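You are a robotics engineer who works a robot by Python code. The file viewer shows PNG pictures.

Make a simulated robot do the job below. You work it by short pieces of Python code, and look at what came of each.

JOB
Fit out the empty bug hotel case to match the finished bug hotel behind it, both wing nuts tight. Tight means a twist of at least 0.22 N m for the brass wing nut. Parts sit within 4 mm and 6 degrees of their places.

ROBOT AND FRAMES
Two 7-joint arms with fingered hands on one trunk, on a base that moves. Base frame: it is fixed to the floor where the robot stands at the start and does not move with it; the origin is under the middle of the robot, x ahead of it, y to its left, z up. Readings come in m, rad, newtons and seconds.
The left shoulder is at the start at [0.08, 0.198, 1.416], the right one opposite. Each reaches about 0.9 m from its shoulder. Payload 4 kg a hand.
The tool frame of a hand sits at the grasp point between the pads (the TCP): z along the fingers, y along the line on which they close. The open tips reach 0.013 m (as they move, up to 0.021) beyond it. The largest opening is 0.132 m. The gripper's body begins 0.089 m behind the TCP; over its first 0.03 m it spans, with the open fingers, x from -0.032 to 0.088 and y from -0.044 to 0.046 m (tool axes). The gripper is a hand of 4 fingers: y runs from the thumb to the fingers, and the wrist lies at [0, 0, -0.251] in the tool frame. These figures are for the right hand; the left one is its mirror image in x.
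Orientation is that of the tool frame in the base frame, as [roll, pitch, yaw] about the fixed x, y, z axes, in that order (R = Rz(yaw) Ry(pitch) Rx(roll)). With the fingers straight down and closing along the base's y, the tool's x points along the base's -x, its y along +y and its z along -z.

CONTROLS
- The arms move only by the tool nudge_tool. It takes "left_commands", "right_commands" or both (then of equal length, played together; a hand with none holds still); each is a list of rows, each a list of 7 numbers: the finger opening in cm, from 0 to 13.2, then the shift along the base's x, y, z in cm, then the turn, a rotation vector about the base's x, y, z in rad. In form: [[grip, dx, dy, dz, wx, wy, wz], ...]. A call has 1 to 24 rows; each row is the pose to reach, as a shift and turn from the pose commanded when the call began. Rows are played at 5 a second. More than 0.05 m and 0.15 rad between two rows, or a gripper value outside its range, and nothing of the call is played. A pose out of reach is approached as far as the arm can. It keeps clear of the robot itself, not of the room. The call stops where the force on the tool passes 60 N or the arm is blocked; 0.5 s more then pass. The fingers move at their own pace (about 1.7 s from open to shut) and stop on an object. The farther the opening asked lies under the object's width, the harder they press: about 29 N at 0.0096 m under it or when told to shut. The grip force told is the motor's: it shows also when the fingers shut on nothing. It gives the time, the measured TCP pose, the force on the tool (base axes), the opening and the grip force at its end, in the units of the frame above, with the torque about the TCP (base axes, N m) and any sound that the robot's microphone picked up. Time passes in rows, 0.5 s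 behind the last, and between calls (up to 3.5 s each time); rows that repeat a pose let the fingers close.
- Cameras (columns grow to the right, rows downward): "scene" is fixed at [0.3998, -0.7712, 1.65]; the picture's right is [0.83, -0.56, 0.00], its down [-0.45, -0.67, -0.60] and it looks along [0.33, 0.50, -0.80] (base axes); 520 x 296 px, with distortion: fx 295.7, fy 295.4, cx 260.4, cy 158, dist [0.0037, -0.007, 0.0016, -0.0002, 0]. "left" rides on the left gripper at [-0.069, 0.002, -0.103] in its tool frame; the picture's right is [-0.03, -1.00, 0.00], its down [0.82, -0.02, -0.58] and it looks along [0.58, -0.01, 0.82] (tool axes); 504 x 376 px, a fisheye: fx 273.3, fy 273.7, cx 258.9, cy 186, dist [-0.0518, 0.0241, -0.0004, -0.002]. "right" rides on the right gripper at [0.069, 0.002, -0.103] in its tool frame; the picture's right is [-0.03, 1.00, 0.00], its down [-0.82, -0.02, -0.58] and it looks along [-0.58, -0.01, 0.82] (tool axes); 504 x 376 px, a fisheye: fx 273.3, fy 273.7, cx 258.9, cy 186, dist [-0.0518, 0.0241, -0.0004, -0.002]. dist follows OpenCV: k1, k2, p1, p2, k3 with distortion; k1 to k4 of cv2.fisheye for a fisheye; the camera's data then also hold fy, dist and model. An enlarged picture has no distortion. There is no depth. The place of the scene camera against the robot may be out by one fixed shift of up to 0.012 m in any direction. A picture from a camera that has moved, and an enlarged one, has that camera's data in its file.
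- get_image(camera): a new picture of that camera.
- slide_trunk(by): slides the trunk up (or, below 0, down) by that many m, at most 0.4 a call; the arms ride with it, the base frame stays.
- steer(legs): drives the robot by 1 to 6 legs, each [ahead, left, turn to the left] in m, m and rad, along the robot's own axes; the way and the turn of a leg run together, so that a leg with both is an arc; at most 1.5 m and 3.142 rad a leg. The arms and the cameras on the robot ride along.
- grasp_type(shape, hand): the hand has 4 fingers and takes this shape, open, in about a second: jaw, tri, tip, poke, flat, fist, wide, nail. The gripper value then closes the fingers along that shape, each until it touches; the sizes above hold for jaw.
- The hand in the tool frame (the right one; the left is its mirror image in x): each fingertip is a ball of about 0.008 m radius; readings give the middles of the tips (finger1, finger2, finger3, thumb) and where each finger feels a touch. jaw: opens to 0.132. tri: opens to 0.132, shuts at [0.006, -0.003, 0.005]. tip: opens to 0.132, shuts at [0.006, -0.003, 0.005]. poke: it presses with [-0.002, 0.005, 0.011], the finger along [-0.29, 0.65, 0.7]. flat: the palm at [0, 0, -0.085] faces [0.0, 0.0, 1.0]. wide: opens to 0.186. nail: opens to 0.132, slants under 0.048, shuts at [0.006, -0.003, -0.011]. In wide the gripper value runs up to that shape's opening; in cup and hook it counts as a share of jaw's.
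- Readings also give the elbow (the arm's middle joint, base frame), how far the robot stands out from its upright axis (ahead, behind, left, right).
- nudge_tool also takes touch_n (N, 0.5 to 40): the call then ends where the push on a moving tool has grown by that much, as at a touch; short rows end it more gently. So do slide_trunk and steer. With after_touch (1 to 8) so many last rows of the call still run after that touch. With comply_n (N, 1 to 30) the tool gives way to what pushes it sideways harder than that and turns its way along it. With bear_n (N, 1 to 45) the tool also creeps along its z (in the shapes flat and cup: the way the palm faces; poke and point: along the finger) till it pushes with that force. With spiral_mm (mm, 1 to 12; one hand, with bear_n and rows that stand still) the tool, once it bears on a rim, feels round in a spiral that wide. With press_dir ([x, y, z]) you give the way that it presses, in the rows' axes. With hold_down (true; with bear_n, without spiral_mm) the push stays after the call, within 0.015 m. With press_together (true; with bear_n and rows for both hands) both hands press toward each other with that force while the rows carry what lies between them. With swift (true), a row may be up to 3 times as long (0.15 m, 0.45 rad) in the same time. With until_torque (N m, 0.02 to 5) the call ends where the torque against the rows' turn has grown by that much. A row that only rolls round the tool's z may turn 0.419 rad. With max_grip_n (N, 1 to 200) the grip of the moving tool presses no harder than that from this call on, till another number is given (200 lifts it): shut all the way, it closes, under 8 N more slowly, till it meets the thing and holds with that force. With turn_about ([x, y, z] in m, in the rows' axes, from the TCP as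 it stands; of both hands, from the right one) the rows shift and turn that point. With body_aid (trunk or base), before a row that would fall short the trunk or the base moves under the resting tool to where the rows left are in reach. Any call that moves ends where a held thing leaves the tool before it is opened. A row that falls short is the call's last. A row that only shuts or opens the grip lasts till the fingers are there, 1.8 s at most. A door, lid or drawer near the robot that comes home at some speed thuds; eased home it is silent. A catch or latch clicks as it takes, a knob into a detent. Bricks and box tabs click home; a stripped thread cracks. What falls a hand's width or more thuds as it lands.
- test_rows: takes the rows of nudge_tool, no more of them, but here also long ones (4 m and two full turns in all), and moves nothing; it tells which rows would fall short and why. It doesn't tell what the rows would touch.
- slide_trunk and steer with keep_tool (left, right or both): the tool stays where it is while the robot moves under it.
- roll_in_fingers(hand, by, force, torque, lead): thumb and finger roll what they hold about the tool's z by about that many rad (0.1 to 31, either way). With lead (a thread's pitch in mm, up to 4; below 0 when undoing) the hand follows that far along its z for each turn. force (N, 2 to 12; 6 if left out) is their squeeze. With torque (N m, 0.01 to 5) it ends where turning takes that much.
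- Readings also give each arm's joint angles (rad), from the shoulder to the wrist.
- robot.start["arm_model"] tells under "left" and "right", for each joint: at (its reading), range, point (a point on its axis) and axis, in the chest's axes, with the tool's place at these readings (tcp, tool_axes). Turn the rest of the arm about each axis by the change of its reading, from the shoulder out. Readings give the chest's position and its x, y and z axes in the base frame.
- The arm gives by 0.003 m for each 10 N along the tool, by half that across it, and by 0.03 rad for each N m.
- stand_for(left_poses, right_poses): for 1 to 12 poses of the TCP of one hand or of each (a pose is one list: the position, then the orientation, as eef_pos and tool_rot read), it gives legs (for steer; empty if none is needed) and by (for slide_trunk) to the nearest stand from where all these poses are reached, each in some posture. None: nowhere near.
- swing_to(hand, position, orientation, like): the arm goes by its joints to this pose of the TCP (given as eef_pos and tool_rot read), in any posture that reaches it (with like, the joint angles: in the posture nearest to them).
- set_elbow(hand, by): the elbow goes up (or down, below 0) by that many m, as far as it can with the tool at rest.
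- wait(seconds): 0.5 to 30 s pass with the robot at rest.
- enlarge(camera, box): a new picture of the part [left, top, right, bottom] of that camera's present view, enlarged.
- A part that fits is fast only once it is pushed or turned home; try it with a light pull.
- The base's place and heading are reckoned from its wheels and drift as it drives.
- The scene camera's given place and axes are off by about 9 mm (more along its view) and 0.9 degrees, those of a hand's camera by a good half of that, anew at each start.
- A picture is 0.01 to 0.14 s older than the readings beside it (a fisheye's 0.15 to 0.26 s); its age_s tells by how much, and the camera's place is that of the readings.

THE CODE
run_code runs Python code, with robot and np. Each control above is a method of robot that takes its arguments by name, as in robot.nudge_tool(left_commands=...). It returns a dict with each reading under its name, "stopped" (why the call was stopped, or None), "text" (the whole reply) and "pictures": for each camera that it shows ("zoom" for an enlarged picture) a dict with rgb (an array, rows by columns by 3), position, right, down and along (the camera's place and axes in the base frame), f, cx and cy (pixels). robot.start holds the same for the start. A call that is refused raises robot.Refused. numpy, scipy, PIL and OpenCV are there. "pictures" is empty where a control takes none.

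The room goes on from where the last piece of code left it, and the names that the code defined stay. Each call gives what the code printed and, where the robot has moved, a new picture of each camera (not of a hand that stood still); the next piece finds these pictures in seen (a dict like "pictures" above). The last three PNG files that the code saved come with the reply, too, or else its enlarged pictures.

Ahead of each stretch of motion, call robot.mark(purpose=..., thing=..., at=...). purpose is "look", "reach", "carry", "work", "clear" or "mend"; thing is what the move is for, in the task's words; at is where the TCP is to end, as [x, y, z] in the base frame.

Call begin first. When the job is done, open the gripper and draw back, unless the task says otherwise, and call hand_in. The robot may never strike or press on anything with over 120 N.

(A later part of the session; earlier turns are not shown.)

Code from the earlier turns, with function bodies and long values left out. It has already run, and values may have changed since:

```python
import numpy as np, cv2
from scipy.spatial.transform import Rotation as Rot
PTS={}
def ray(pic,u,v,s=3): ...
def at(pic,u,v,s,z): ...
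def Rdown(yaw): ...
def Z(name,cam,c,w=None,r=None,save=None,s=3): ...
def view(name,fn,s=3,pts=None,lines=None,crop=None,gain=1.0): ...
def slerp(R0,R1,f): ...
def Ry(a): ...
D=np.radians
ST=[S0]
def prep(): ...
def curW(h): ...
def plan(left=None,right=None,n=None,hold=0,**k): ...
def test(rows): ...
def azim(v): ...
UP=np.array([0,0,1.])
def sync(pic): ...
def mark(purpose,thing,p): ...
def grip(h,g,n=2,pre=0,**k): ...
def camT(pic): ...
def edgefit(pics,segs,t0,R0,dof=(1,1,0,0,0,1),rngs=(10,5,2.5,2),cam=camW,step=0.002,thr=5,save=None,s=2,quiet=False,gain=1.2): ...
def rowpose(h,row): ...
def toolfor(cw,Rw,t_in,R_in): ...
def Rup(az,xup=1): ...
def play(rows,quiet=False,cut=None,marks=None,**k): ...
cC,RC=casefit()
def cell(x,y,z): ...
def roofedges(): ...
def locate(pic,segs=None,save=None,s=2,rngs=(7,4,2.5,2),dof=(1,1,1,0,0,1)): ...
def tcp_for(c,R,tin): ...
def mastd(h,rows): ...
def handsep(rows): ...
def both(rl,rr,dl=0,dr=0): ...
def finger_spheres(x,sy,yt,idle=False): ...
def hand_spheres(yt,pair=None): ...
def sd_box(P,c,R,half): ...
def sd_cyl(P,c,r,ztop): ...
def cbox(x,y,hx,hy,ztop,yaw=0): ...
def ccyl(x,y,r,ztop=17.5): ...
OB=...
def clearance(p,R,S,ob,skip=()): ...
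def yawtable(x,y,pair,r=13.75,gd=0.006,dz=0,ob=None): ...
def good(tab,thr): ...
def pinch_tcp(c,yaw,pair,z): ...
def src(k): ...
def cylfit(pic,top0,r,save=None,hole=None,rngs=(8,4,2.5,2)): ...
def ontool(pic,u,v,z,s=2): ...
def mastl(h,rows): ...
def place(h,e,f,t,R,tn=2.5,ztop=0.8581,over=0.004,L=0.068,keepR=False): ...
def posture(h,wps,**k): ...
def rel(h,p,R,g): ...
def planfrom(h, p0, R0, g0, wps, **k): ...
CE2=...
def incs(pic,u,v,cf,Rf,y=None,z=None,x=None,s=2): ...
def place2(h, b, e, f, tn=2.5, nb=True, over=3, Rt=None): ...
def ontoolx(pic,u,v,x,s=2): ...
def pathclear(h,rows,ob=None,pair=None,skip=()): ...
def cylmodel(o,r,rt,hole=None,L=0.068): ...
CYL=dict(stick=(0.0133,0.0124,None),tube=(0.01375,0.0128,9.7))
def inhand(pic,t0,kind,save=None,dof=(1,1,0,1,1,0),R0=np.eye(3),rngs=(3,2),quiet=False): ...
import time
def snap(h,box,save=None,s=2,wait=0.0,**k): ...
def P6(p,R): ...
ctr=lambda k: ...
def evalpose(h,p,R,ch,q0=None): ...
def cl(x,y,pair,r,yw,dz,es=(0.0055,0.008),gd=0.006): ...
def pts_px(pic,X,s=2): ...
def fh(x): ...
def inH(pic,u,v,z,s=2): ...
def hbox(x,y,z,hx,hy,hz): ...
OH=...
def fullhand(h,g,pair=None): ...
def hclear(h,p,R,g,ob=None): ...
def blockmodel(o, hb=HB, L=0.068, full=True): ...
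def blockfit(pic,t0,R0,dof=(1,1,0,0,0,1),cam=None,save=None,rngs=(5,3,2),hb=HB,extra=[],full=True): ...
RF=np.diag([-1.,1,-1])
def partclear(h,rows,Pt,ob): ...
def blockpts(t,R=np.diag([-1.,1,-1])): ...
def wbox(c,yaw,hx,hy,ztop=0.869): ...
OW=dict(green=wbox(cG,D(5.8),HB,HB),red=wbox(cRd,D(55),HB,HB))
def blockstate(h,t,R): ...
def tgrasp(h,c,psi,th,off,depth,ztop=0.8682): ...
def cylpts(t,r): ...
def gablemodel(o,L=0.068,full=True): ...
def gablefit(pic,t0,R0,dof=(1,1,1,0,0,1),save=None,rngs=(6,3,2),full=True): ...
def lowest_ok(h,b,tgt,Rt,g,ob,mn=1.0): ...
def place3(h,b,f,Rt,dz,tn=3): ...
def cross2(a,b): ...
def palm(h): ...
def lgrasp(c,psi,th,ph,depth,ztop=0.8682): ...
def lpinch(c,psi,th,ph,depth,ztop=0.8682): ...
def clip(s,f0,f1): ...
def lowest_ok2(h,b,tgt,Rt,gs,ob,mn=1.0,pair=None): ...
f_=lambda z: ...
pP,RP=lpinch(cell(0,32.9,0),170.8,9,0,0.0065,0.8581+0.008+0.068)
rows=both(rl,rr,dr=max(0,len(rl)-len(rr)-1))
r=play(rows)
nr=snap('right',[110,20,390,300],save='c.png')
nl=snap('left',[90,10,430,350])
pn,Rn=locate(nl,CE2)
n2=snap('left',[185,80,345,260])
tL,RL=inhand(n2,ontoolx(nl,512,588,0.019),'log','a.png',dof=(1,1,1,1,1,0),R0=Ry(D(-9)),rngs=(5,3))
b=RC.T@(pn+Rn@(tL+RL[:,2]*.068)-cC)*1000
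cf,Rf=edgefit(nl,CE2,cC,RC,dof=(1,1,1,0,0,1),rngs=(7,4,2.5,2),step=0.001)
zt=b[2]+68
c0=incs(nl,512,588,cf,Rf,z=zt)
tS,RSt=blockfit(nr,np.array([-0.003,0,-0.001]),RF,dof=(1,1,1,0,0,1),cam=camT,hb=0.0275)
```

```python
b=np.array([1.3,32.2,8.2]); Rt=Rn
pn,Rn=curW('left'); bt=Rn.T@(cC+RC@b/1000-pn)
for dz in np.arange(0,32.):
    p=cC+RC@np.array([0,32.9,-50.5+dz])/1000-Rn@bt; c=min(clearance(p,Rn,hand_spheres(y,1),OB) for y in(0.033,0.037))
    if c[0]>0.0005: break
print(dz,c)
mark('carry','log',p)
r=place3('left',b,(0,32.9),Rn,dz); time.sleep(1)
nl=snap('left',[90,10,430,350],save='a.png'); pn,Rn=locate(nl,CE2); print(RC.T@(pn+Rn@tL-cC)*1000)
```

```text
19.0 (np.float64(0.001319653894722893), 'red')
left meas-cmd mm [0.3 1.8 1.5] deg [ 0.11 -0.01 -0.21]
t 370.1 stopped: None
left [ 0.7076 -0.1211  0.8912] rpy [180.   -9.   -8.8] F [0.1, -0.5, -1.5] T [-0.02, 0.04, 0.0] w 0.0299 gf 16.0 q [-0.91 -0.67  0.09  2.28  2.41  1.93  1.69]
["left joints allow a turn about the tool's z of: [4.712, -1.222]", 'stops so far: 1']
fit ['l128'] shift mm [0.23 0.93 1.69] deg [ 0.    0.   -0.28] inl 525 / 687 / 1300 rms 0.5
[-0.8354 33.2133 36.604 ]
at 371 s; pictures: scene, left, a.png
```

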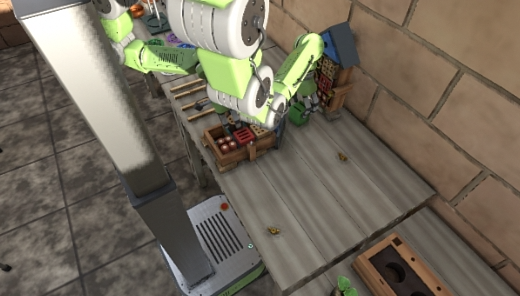

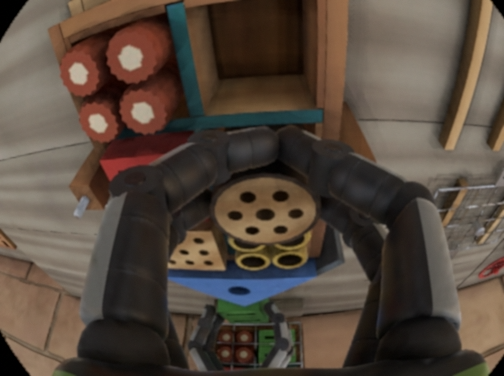

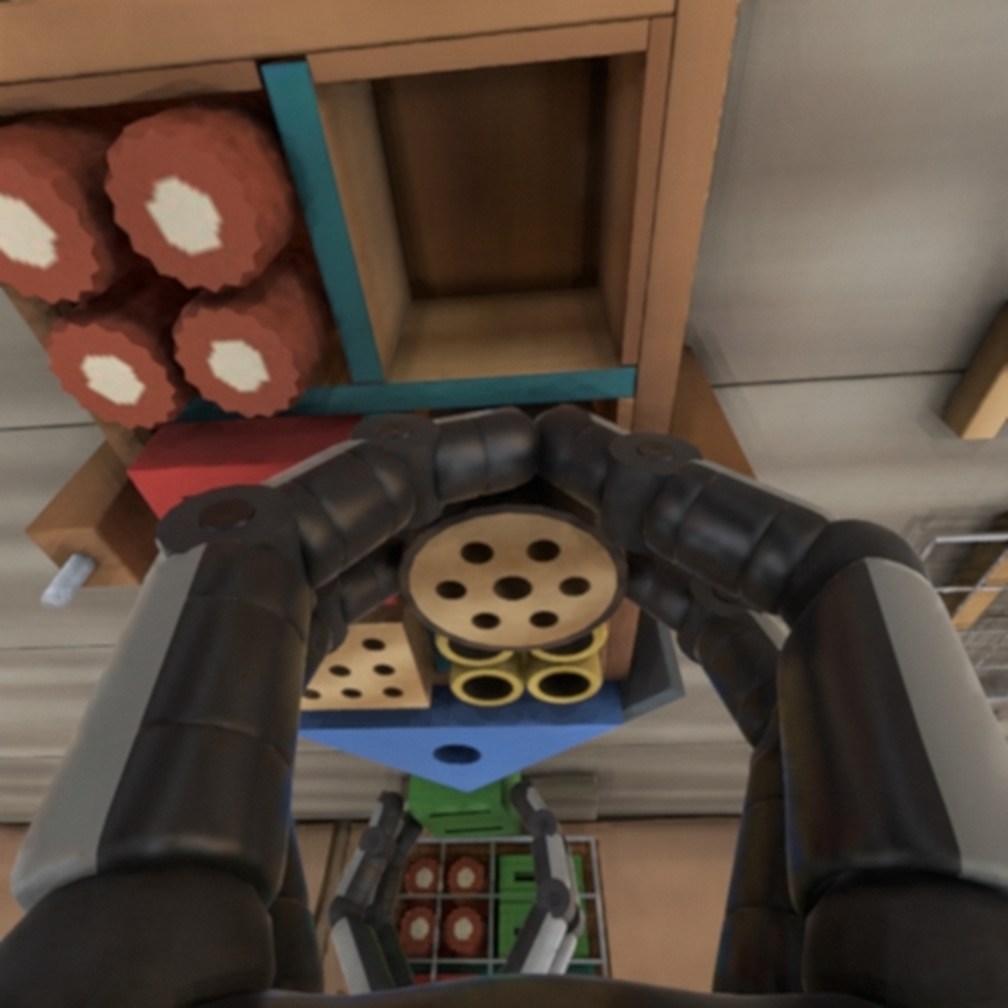

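```python
OB['log']=ccyl(0,32.9,27.4); OW.pop('green',None)
pn,Rn=curW('left'); kn=PTS['mkn'].copy(); ym=np.degrees(azim(PTS['mhF']-PTS['mhN']))+90; print(ym)
pK,RK=pinch_tcp(kn,D(ym),-1,0.831); ph=pK+[0,0,0.022]
pr,Rr=curW('right'); pr2=pr+Rr@[0.001,0.0007,-0.0008]
mark('reach','green block',pr2)
r=play({'left':[rel('left',pn,Rn,5.8)]*5,'right':[rel('right',pr2,Rr,5.9)]+[rel('right',pr2,Rr,4.0)]*4},max_grip_n=16); print(r['right_touch'])
rl=plan(left=[(pn+[0,0,0.008],Rn,5.8,0.008),(pn+[0,0,0.032],Rn,5.8,0.02),(np.array([0.77,0.0,0.925]),slerp(Rn,RK,0.45),4.5,0.045),(ph+[-0.01,-0.01,0.025],RK,3.0,0.04),(ph,RK,3.0,0.015)],smooth=0.6)['left']
tS=tS-[0.001,0.0007,-0.0008]; pr,Rr=curW('right')
pP,RP=toolfor(cell(-65.9,32.9,0.8581+0.008+0.068),RC,tS,RSt); print(pP,np.degrees(Rot.from_matrix(RP).as_euler('xyz')))
rr=plan(right=[(pr+[0,0,0.008],Rr,4.0,0.008),(pr+[-0.008,0,0.07],Rr,4.0,0.022),(pr+[-0.035,0.008,0.098],Rr,4.0,0.035),(pP+[0.025,-0.008,0.036],RP,4.0,0.045),(pP+[0,0,0.026],RP,4.0,0.022),(pP,RP,4.0,0.012)],smooth=0.5,hold=1)['right']
rows=both(rl,rr,dr=1); print(len(rl),len(rr),test(rows)); print(handsep(rows),mastl('right',rows['right']))
print([hclear('right',*rowpose('right',x),5.2)[0] for x in rows['right']]); print(partclear('right',rows['right'],blockpts(tS,RSt),{**OB,**OH})); print(pathclear('left',rows['left']))
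```

```text
86.52266251281577
left meas-cmd mm [0.5 1.4 1.4] deg [ 0.1  -0.11 -0.35]
right meas-cmd mm [ 0.7 -0.6  0. ] deg [-0.06 -0.29 -0.34]
t 373.6 stopped: None
left [ 0.7077 -0.1214  0.8911] rpy [-179.9   -9.1   -8.9] F [1.3, -1.8, 0.9] T [0.1, -0.05, -0.06] w 0.058 gf 0.1 q [-0.92 -0.67  0.09  2.28  2.41  1.93  1.7 ]
right [ 0.9752 -0.1823  0.8682] rpy [-179.9    0.3 -174.2] F [-0.1, 0.5, -0.6] T [-0.03, -0.01, -0.01] w 0.0514 gf 16.2 q [-0.5   0.25  0.13  1.29  2.44  2.06  1.28]
["left joints allow a turn about the tool's z of: [4.712, -1.222]", "right joints allow a turn about the tool's z of: [1.745, -4.363]", 'stops so far: 1']
[[0.0174, 0.0275, 0.0054], [-0.018, 0.0279, 0.0052], [-0.0185, -0.0281, 0.0044], [0.0178, -0.0284, 0.0052]]
[ 0.6547 -0.1208  0.9332] [180.       0.     176.3523]
17 17 every row is in reach
left fingertips at the last pose, as now bent (base frame): [[0.85, 0.148, 0.847], [0.848, 0.112, 0.848], [0.921, 0.108, 0.849], [0.924, 0.144, 0.849]]
right fingertips at the last pose, as now bent (base frame): [[0.644, -0.088, 0.928], [0.68, -0.09, 0.929], [0.676, -0.156, 0.929], [0.64, -0.154, 0.928]]
[242, 240, 238, 235, 232, 226, 209, 190, 184, 188, 208, 242, 281, 311, 326, 333, 336, 336] [0.24, 0.24, 0.239, 0.238, 0.238, 0.233, 0.217, 0.191, 0.167, 0.148, 0.136, 0.131, 0.131, 0.131, 0.132, 0.132, 0.133, 0.133]
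[16.7, 16.7, 17.4, 19.5, 22.6, 35.3, 66.6, 108.5, 152.3, 195.4, 238.1, 280.8, 316.3, 335.0, 339.7, 339.7, 338.5, 338.5]
[(27, 'roofL'), (26, 'roofL'), (25, 'roofL'), (23, 'roofL'), (20, 'roofL'), (14, 'roofL'), (26, 'gable'), (24, 'gable'), (24, 't4'), (25, 't3'), (25, 't1'), (26, 'log'), (24, 'log'), (17, 'log'), (11, 'sC'), (9, 'sC'), (7, 'rim'), (7, 'rim')]
[(2, 'studL'), (6, 'studL'), (11, 'studL'), (16, 'studL'), (29, 'log'), (13, 'studL'), (24, 'studL'), (44, 'studL'), (61, 'postL'), (80, 'postL'), (96, 'roofL'), (113, 'roofL'), (134, 'roofL'), (153, 'roofL'), (164, 'roofL'), (168, 'roofL'), (170, 'roofL'), (170, 'roofL')]
at 374 s; pictures: scene, right, left
```

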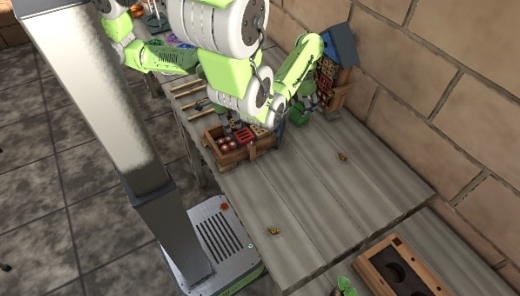

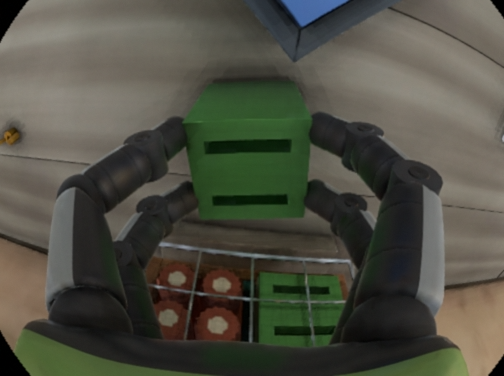

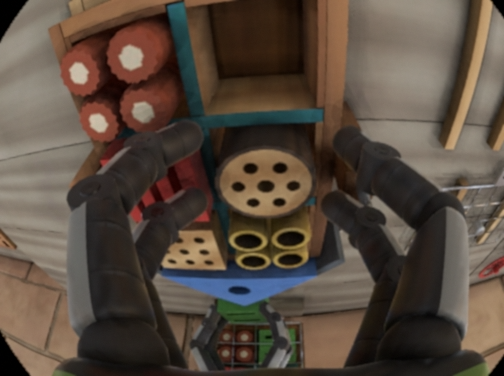

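```python
rows=both(rl,rr,dr=3); print(min(handsep(rows)))
mark('carry','green block',pP-[0,0,0.04]); r=play(rows); time.sleep(1.2)
nr=snap('right',[80,10,420,350],save='a.png'); pn,Rn=locate(nr,CE2,save='b.png')
tS,RSt=blockfit(nr,tS,RSt,dof=(1,1,1,1,1,1),cam=camT,hb=0.0275); b,Rt=blockstate('right',tS,RSt)
nl=snap('left',[60,0,460,330],save='c.png')
```

```text
215
left meas-cmd mm [-0.1  0.9 -0.5] deg [-0.23  0.05 -0.26]
right meas-cmd mm [-0.6  0.8  1.9] deg [-0.22 -0.22  0.  ]
t 378.6 stopped: None
left [0.8853 0.1277 0.8525] rpy [180.   -0.2 -93.3] F [-0.8, 0.4, 0.0] T [0.01, -0.03, 0.01] w 0.0295 gf 0.0 q [ 0.4  -0.18  0.28  1.6   2.43  2.1  -1.18]
right [ 0.6589 -0.1212  0.9351] rpy [-179.8    0.2  176.8] F [0.0, -0.1, -0.8] T [-0.01, -0.02, -0.03] w 0.0508 gf 16.0 q [-1.3  -0.25  0.25  1.97  2.07  2.6   1.87]
["left joints allow a turn about the tool's z of: [1.745, -4.189]", "right joints allow a turn about the tool's z of: [0.873, -4.887]", 'stops so far: 1']
fit ['r129'] shift mm [-1.7   0.25  2.65] deg [ 0.    0.   -0.12] inl 565 / 731 / 1300 rms 0.45
fit ['r129'] shift mm [ 0.7  -0.31 -0.46] deg [-0.05  0.22 -0.36] inl 342 / 358 / 411 rms 0.29
bottom [-65.8  32.4   7.4] needed turn deg [ 0.11 -0.01 -0.47] quarter 0.0
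at 379 s; pictures: scene, right, left, a.png, b.png, c.png
```

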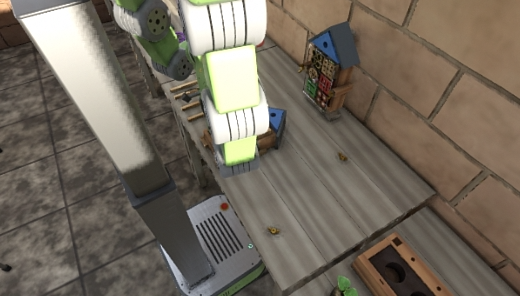

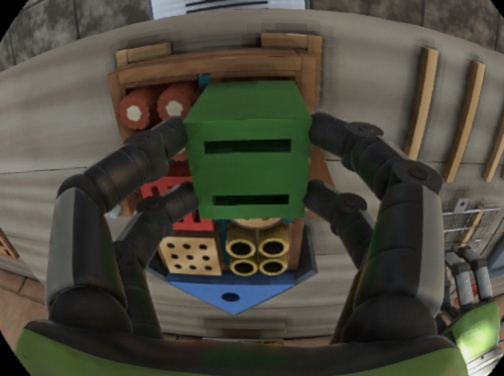

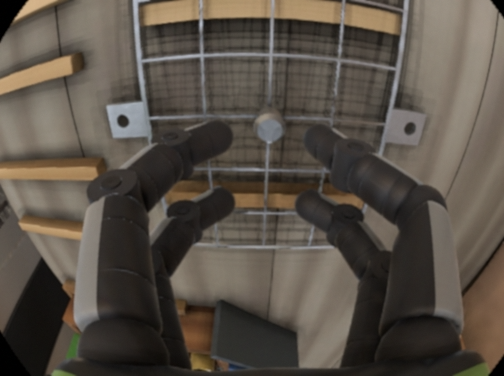

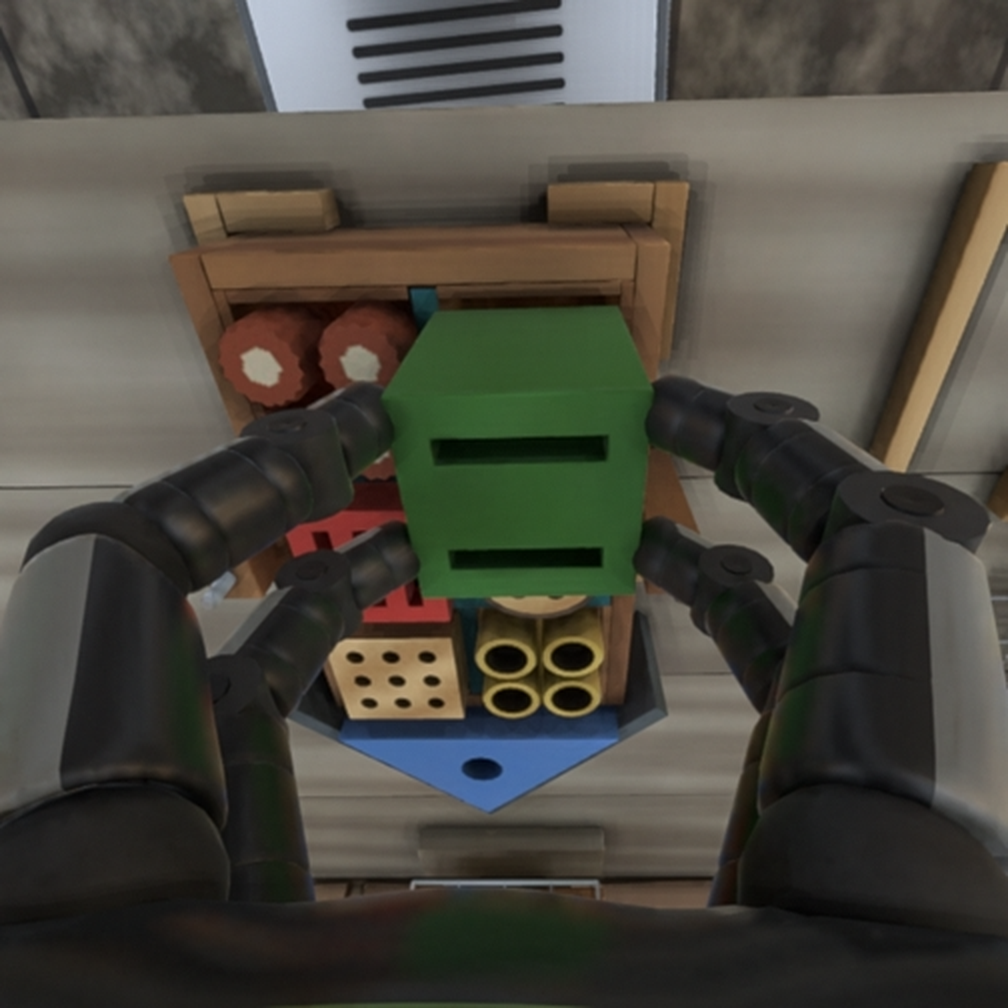

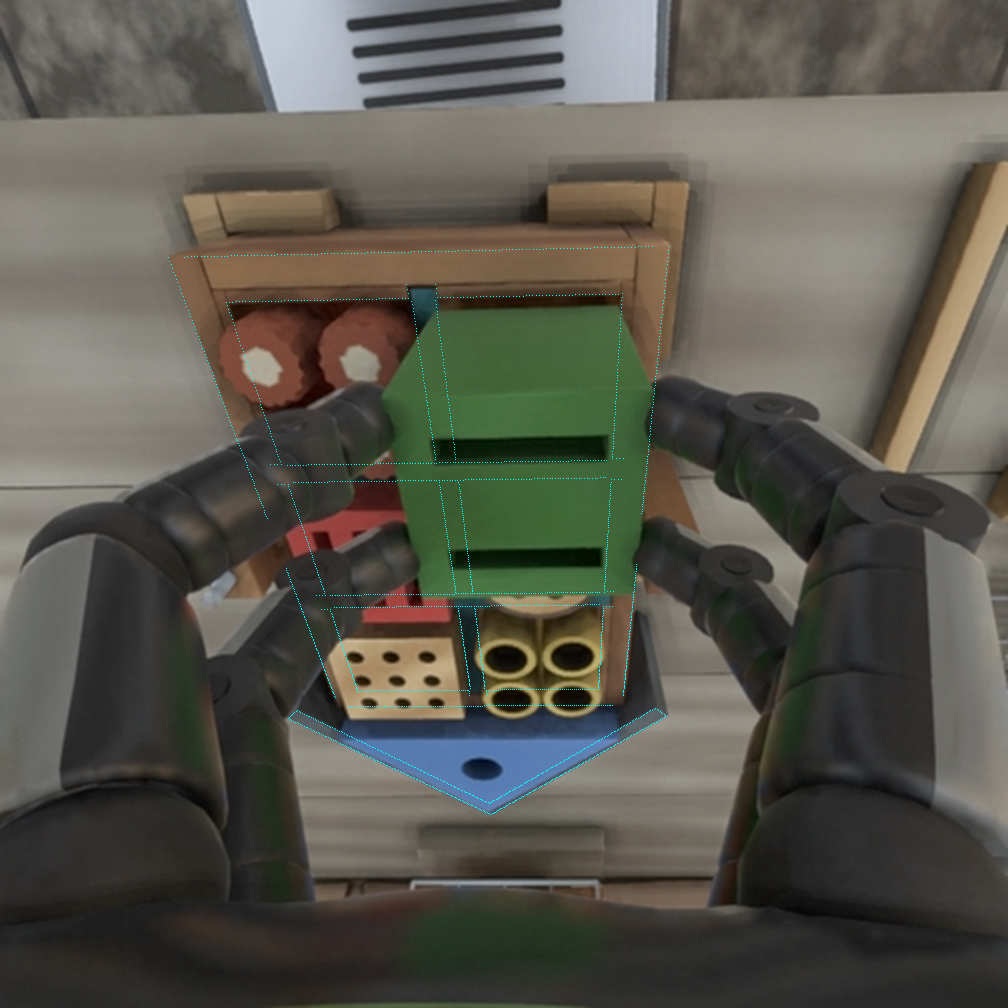

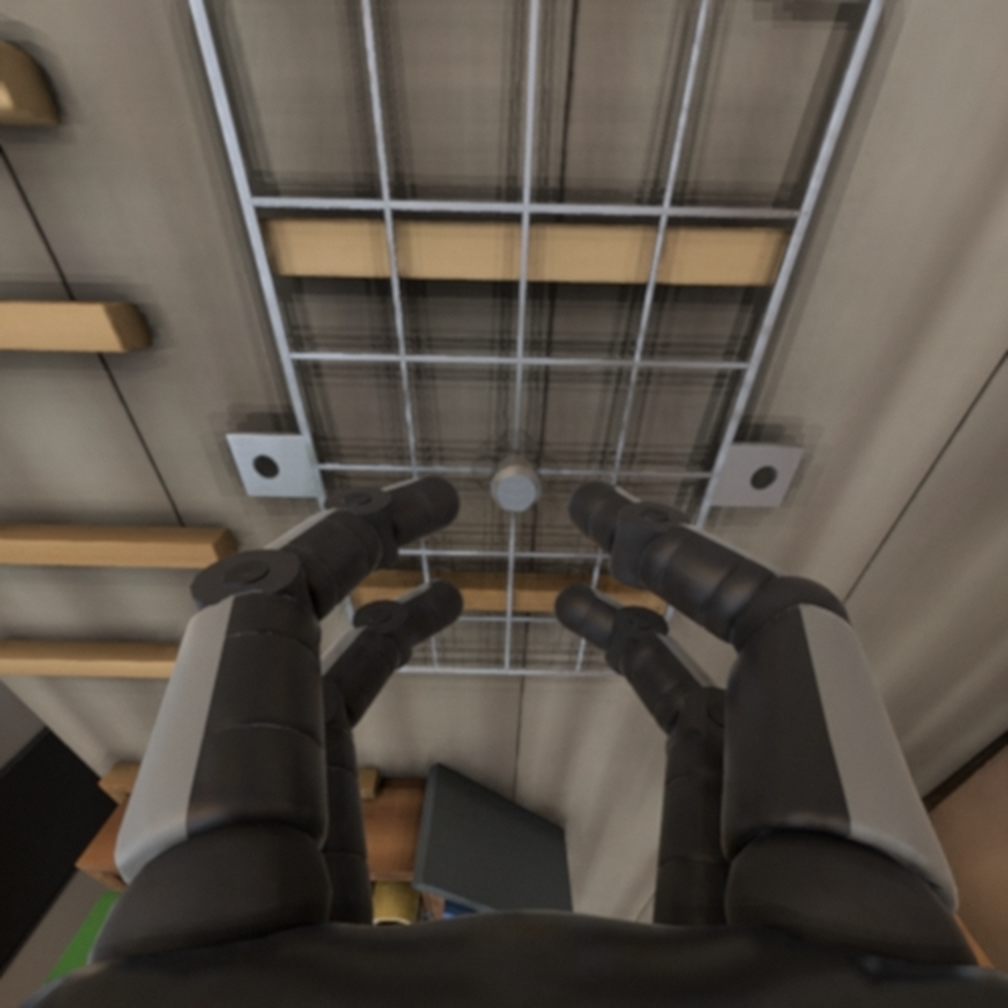

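```python
nr=snap('right',[80,10,420,350]); CE3=[s for s in CE2 if not(s[0][2]>0.005 and s[1][2]>0.005) and max(s[0][0],s[1][0])<0.0]+[s for s in CE2 if abs(abs(s[0][1])-.075)<1e-6 and abs(abs(s[1][1])-.075)<1e-6]
pn,Rn=locate(nr,CE3); b,Rt=blockstate('right',tS,RSt)
dz,c=lowest_ok2('right',b,(-65.9,32.9),Rt,(5.1,5.8),OB,0.3); print(dz,c)
mark('carry','green block',pP-[0,0,0.058-dz/1000])
r=place3('right',b,(-65.8,32.9),Rt,dz); time.sleep(1)
nr=snap('right',[80,10,420,350],save='a.png'); pn,Rn=locate(nr,CE3); blockstate('right',tS,RSt)
```

```text
fit ['r131'] shift mm [-1.74  0.43  3.11] deg [ 0.    0.   -0.09] inl 326 / 376 / 644 rms 0.38
bottom [-65.7  32.3   7. ] needed turn deg [ 0.11 -0.01 -0.44] quarter 0.0
18.0 [(np.float64(0.00330839210837383), 'sC'), (np.float64(0.00118805837114064), 'sC')]
right meas-cmd mm [-1.5  0.1  1.3] deg [ 0.31 -0.08 -0.04]
t 380.9 stopped: None
right [ 0.6588 -0.1216  0.8935] rpy [179.7   0.3 176.4] F [-0.3, 0.1, -0.8] T [-0.01, -0.01, 0.0] w 0.0508 gf 15.7 q [-1.3  -0.22  0.12  1.95  2.26  2.34  2.07]
["right joints allow a turn about the tool's z of: [0.873, -5.236]", 'stops so far: 1']
fit ['r132'] shift mm [-1.3   1.51  0.68] deg [ 0.    0.   -0.04] inl 296 / 358 / 644 rms 0.33
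bottom [-65.5  32.2 -31.7] needed turn deg [-0.29  0.09  0.11] quarter -0.0
at 381 s; pictures: scene, right, a.png
```

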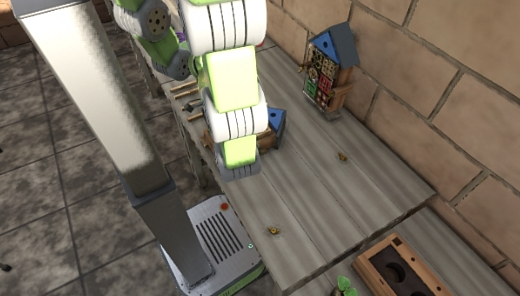

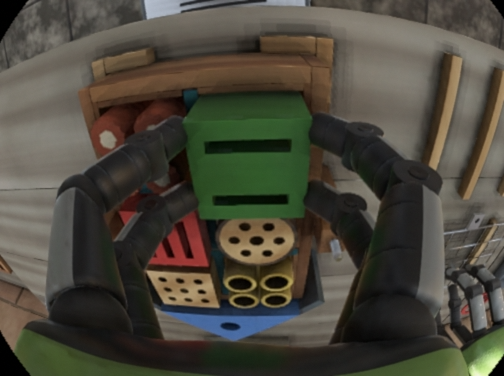

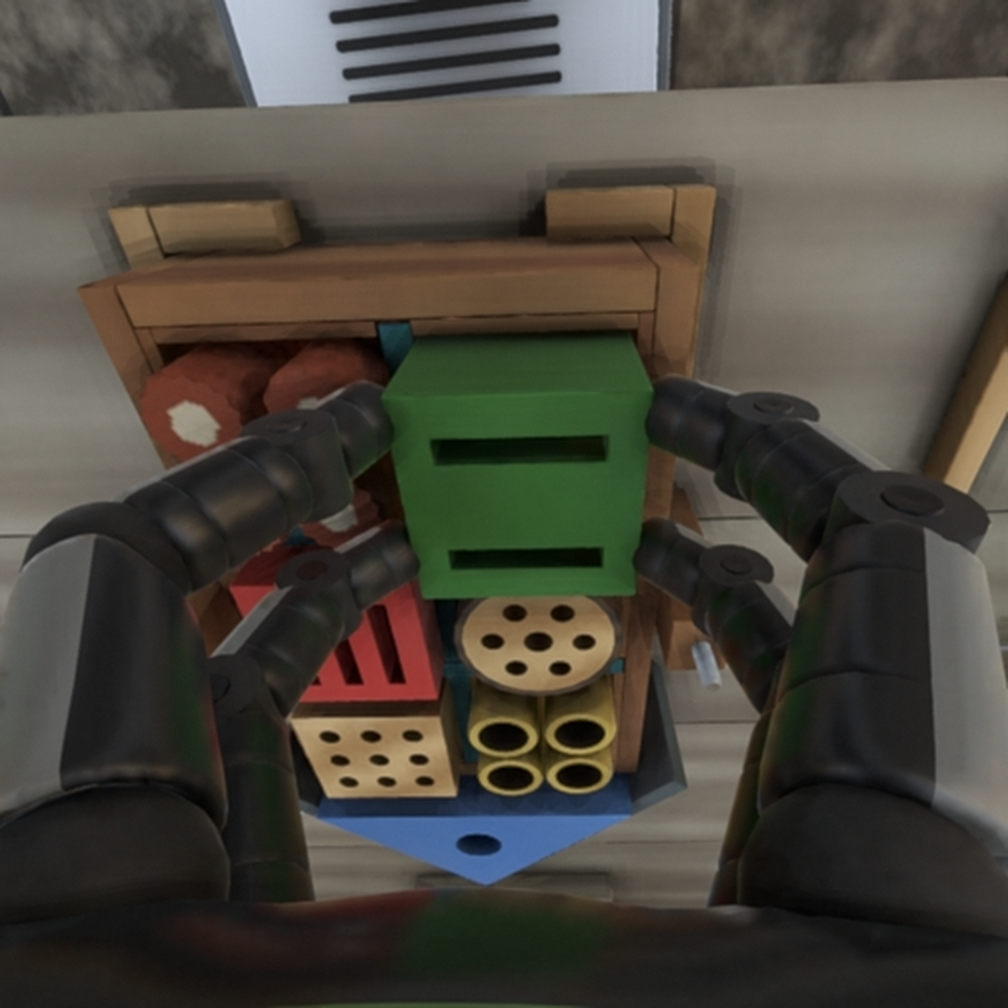

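```python
nl=snap('left',[60,0,460,330]); nk=snap('left',[225,85,315,165],save='a.png'); nt=snap('left',[90,85,170,155],save='b.png')
sync(nl)
hN=at(nl,266,466,2,0.8175); hF=at(nl,763,477,2,0.8175); print(hN,hF,np.linalg.norm(hF-hN),(hN+hF)/2,np.degrees(azim(hF-hN)),at(nl,516,490,2,0.8337))
print([np.round(at(nl,u,v,2,0.8175),4) for u,v in((226,433),(249,496),(803,448),(776,506))])
Z('sN2','scene',(343,157),40,r=ST[0]); prep(); view('sN2','c.png',2)
```

```text
sync left est-meas [ 0.3 -0.5 -0. ] [0.02 0.01 0.  ]
[0.7996 0.1475 0.8175] [0.9704 0.1369 0.8175] 0.17112374554158388 [0.885  0.1422 0.8175] -3.56780350546582 [0.8851 0.1426 0.8337]
[array([0.7906, 0.1591, 0.8175]), array([0.7892, 0.1368, 0.8175]), array([0.9802, 0.1466, 0.8175]), array([0.9786, 0.1256, 0.8175])]
at 381 s; pictures: a.png, b.png, c.png
```

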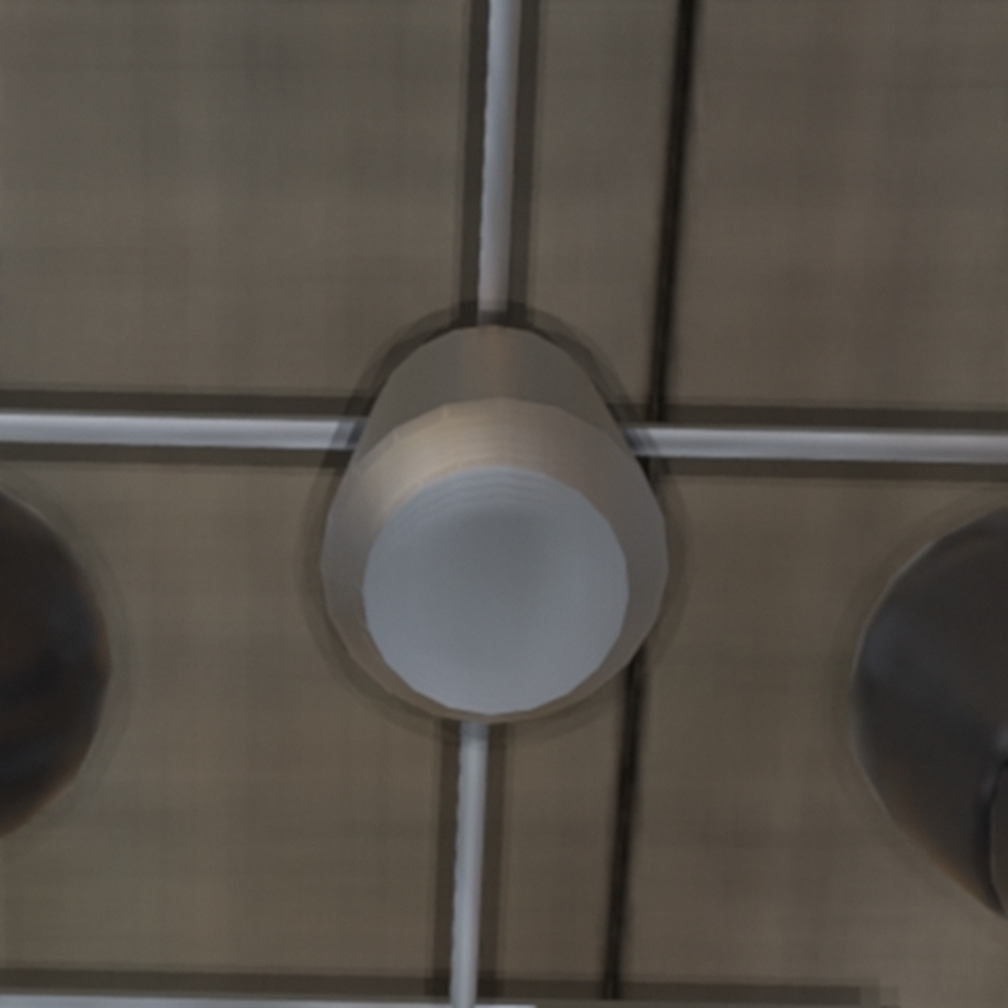

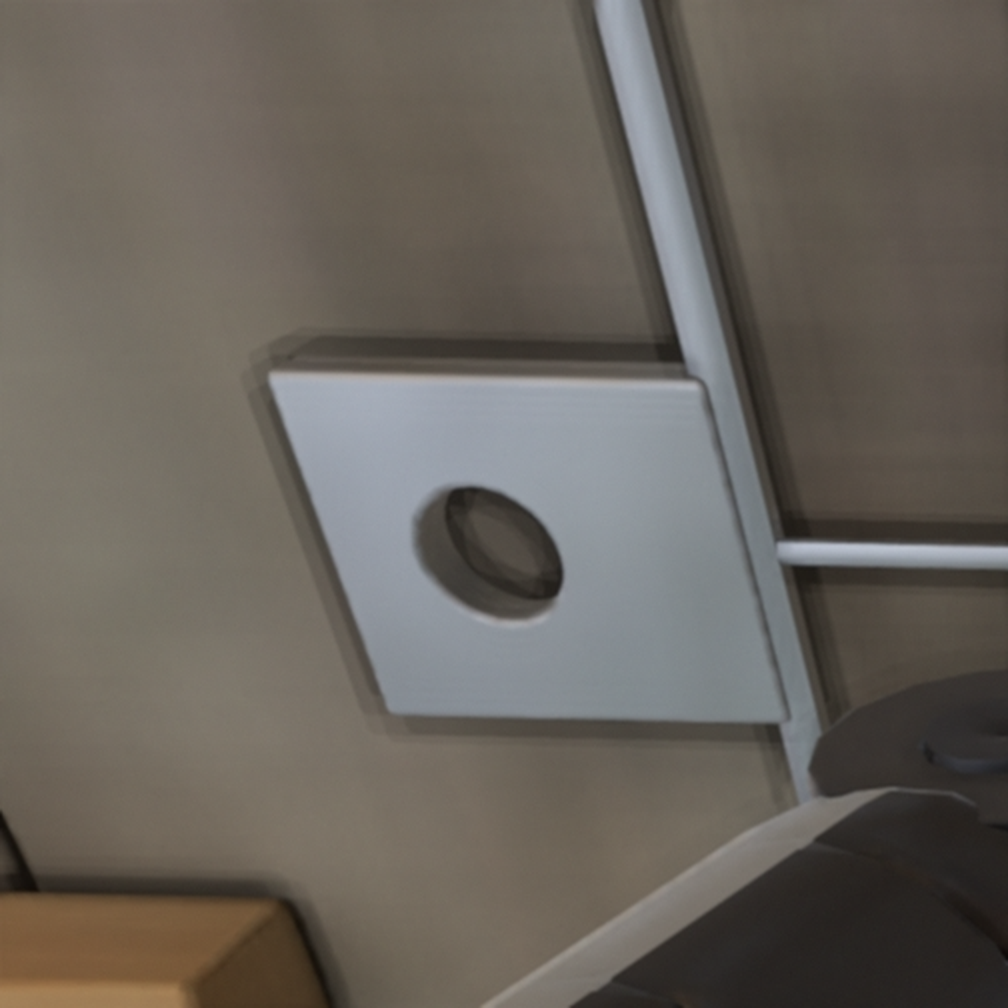

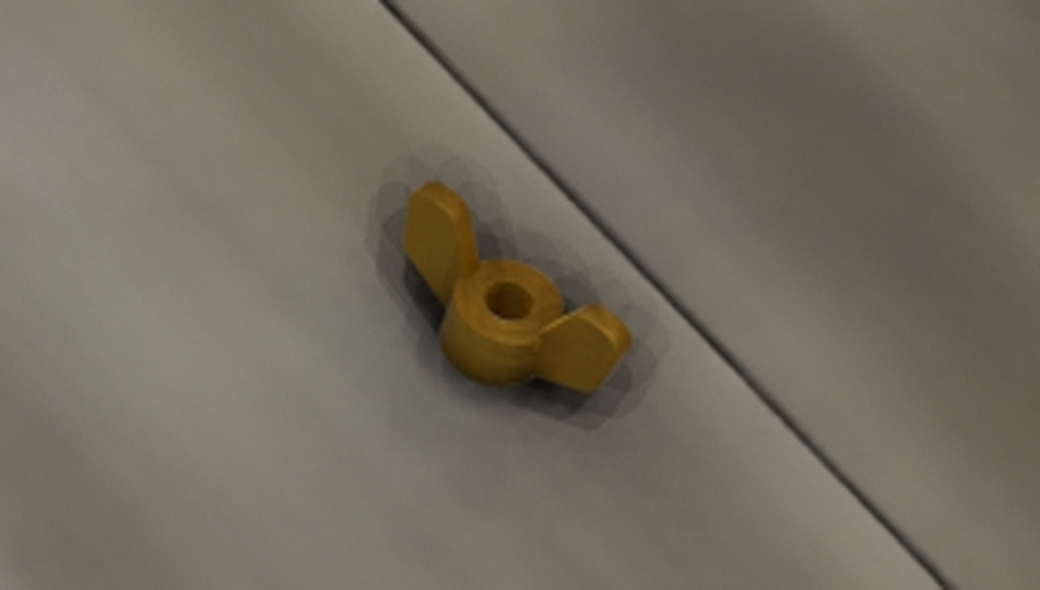

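```python
c2=at('r90',198,162,2,0.8114); w1=at('r90',117,121,2,0.818); w2=at('r90',254,205,2,0.818); print(c2,w1,w2,np.linalg.norm(w1-w2),np.degrees(azim(w2-w1)))
wa=azim(w2-w1); wu=np.array([np.cos(wa),np.sin(wa),0]); wv=np.cross(UP,wu)
cs2=at('sN2',509,300,2,0.8114); print(cs2,PTS['nut2'])
def onwing(pic,u,v,c,off=0,s=2):
    o,d=ray(pic,u,v,s); sg_=np.sign((o-c)@wv); X=o+d*((c+wv*off*sg_-o)@wv)/(d@wv); return np.round([(X-c)@wu*1000,(X[2]-0.8005)*1000],1)
print([onwing('sN2',u,v,cs2,0.002) for u,v in((538,343),(536,377),(591,392),(618,350),(612,332),(583,308))])
print([onwing('sN2',u,v,cs2,0.002) for u,v in((405,245),(409,200),(419,186),(450,212),(462,272),(444,302))])
print('hub r',np.linalg.norm(at('sN2',455,295,2,0.8114)-at('sN2',564,305,2,0.8114))/2,'hole',np.linalg.norm(at('sN2',486,298,2,0.8114)-at('sN2',532,302,2,0.8114)))
print('hole',at(nt,489,555,2,0.8175),np.linalg.norm(at(nt,413,540,2,0.8175)-at(nt,564,570,2,0.8175)),[np.round(at(nt,u,v,2,0.8175),4) for u,v in((269,372),(700,380),(790,720),(388,712))])
print('knob',at(nk,495,591,2,0.8337),np.linalg.norm(at(nk,363,591,2,0.8337)-at(nk,627,591,2,0.8337)),np.linalg.norm(at(nk,321,560,2,0.831)-at(nk,668,560,2,0.831)),np.linalg.norm(at(nk,358,435,2,0.8175)-at(nk,628,440,2,0.8175)), at(nk,489,438,2,0.8165))
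```

```text
[ 0.9831 -0.4191  0.8114] [ 0.9863 -0.437   0.818 ] [ 0.9806 -0.4009  0.818 ] 0.03649131940591846 99.13940094480708
[ 0.9831 -0.4191  0.8114] [ 0.9829 -0.419   0.8114]
[array([-6.9,  9.6]), array([-8.3,  3.2]), array([-16.4,   7.7]), array([-17.8,  18.7]), array([-16.1,  21.1]), array([-11.1,  21.6])]
[array([16.1,  9.7]), array([17.7, 18.4]), array([17. , 22.2]), array([11.5, 21.5]), array([ 6.9, 12.4]), array([7.9, 4.6])]
hub r 0.007403903576252777 hole 0.006251217280886441
hole [0.7995 0.1472 0.8175] 0.00890083288110774 [array([0.7907, 0.1587, 0.8175]), array([0.8159, 0.1572, 0.8175]), array([0.8148, 0.1357, 0.8175]), array([0.789 , 0.1372, 0.8175])]
knob [0.8851 0.1416 0.8337] 0.011915332002838754 0.015904430985753906 0.01338250686725149 [0.8852 0.1421 0.8165]
at 381 s; pictures: none, as the robot has not moved
```

```python
OB['green']=cbox(-65.8,32.9,27.5,27.5,17.5)
kn=np.array([0.8851,0.1420,0.8337]); pK,RK=pinch_tcp(kn,D(86.45),-1,0.832)
rl=plan(left=[(pK+[0,0,0.012],RK,3.0,0.006),(pK,RK,3.0,0.005)],smooth=0.4)['left']
pn,Rn=curW('right'); cN=np.array([0.983,-0.419,0.8114]); pN,RN=pinch_tcp(cN,wa,1,0.8145); ph=pN+[0,0,0.026]
rr=[rel('right',pn,Rn,5.8)]*2+[rel('right',pn+[0,0,0.001],Rn,5.8)]+planfrom('right',pn+[0,0,0.001],Rn,5.8,[(pn+[0,0,0.008],Rn,5.8,0.008),(pn+[0,0,0.036],Rn,5.8,0.02),(np.array([0.83,-0.29,0.93]),Rdown(D(50)),4.2,0.046),(ph+[-0.015,0.012,0.03],RN,3.0,0.046),(ph,RN,3.0,0.016)],smooth=0.6)
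rows=both(rl,rr,dl=4); print(len(rl),len(rr),test(rows),min(handsep(rows)),min(mastl('right',rows['right']))); print(pathclear('right',rows['right']),min(hclear('right',*rowpose('right',x),x[0])[0] for x in rows['right']))
mark('reach','mesh',pK); r=play(rows); time.sleep(1.2)
nl=snap('left',[60,0,460,330],save='a.png'); nr=snap('right',[190,50,310,170],save='b.png')
Z('sCase3','scene',(247,135),90,r=ST[0]); prep(); view('sCase3','c.png',2)
```

```text
5 22 every row is in reach
left fingertips at the last pose, as now bent (base frame): [[0.865, 0.144, 0.828], [0.863, 0.108, 0.828], [0.909, 0.106, 0.828], [0.911, 0.142, 0.828]]
right fingertips at the last pose, as now bent (base frame): [[0.957, -0.422, 0.836], [0.951, -0.387, 0.836], [1.016, -0.376, 0.836], [1.022, -0.411, 0.836]] 335 0.117
[(1, 'sC'), (1, 'sC'), (2, 'sC'), (6, 'sC'), (18, 'sC'), (33, 'sC'), (37, 'sD'), (38, 'red'), (20, 'studR'), (38, 'red'), (34, 'studR'), (39, 'blk'), (41, 'roofR'), (44, 'roofR'), (59, 'roofR'), (79, 'roofR'), (101, 'roofR'), (125, 'roofR'), (146, 'roofR'), (156, 'roofR'), (161, 'roofR'), (164, 'roofR')] 59.6
left meas-cmd mm [-0.4  0.  -0.3] deg [ 0.11 -0.15 -0.24]
right meas-cmd mm [-0.3 -0.4  0.6] deg [ 0.23  0.   -0.04]
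t 386.1 stopped: None
left [0.8867 0.1245 0.8317] rpy [-179.9    0.1  -93.4] F [-0.5, 0.7, 0.3] T [-0.04, -0.04, 0.0] w 0.0295 gf 0.1 q [ 0.4  -0.16  0.24  1.56  2.48  2.   -1.12]
right [ 0.9866 -0.4005  0.8411] rpy [-180.     0.2  -80.5] F [0.5, -0.6, -0.5] T [0.0, 0.0, -0.01] w 0.0312 gf 0.0 q [ 0.01  0.03  0.32  1.27  2.5   1.97 -0.81]
["left joints allow a turn about the tool's z of: [1.92, -4.014]", "right joints allow a turn about the tool's z of: [3.84, -2.269]", 'stops so far: 1']
at 386 s; pictures: scene, right, left, a.png, b.png, c.png
```

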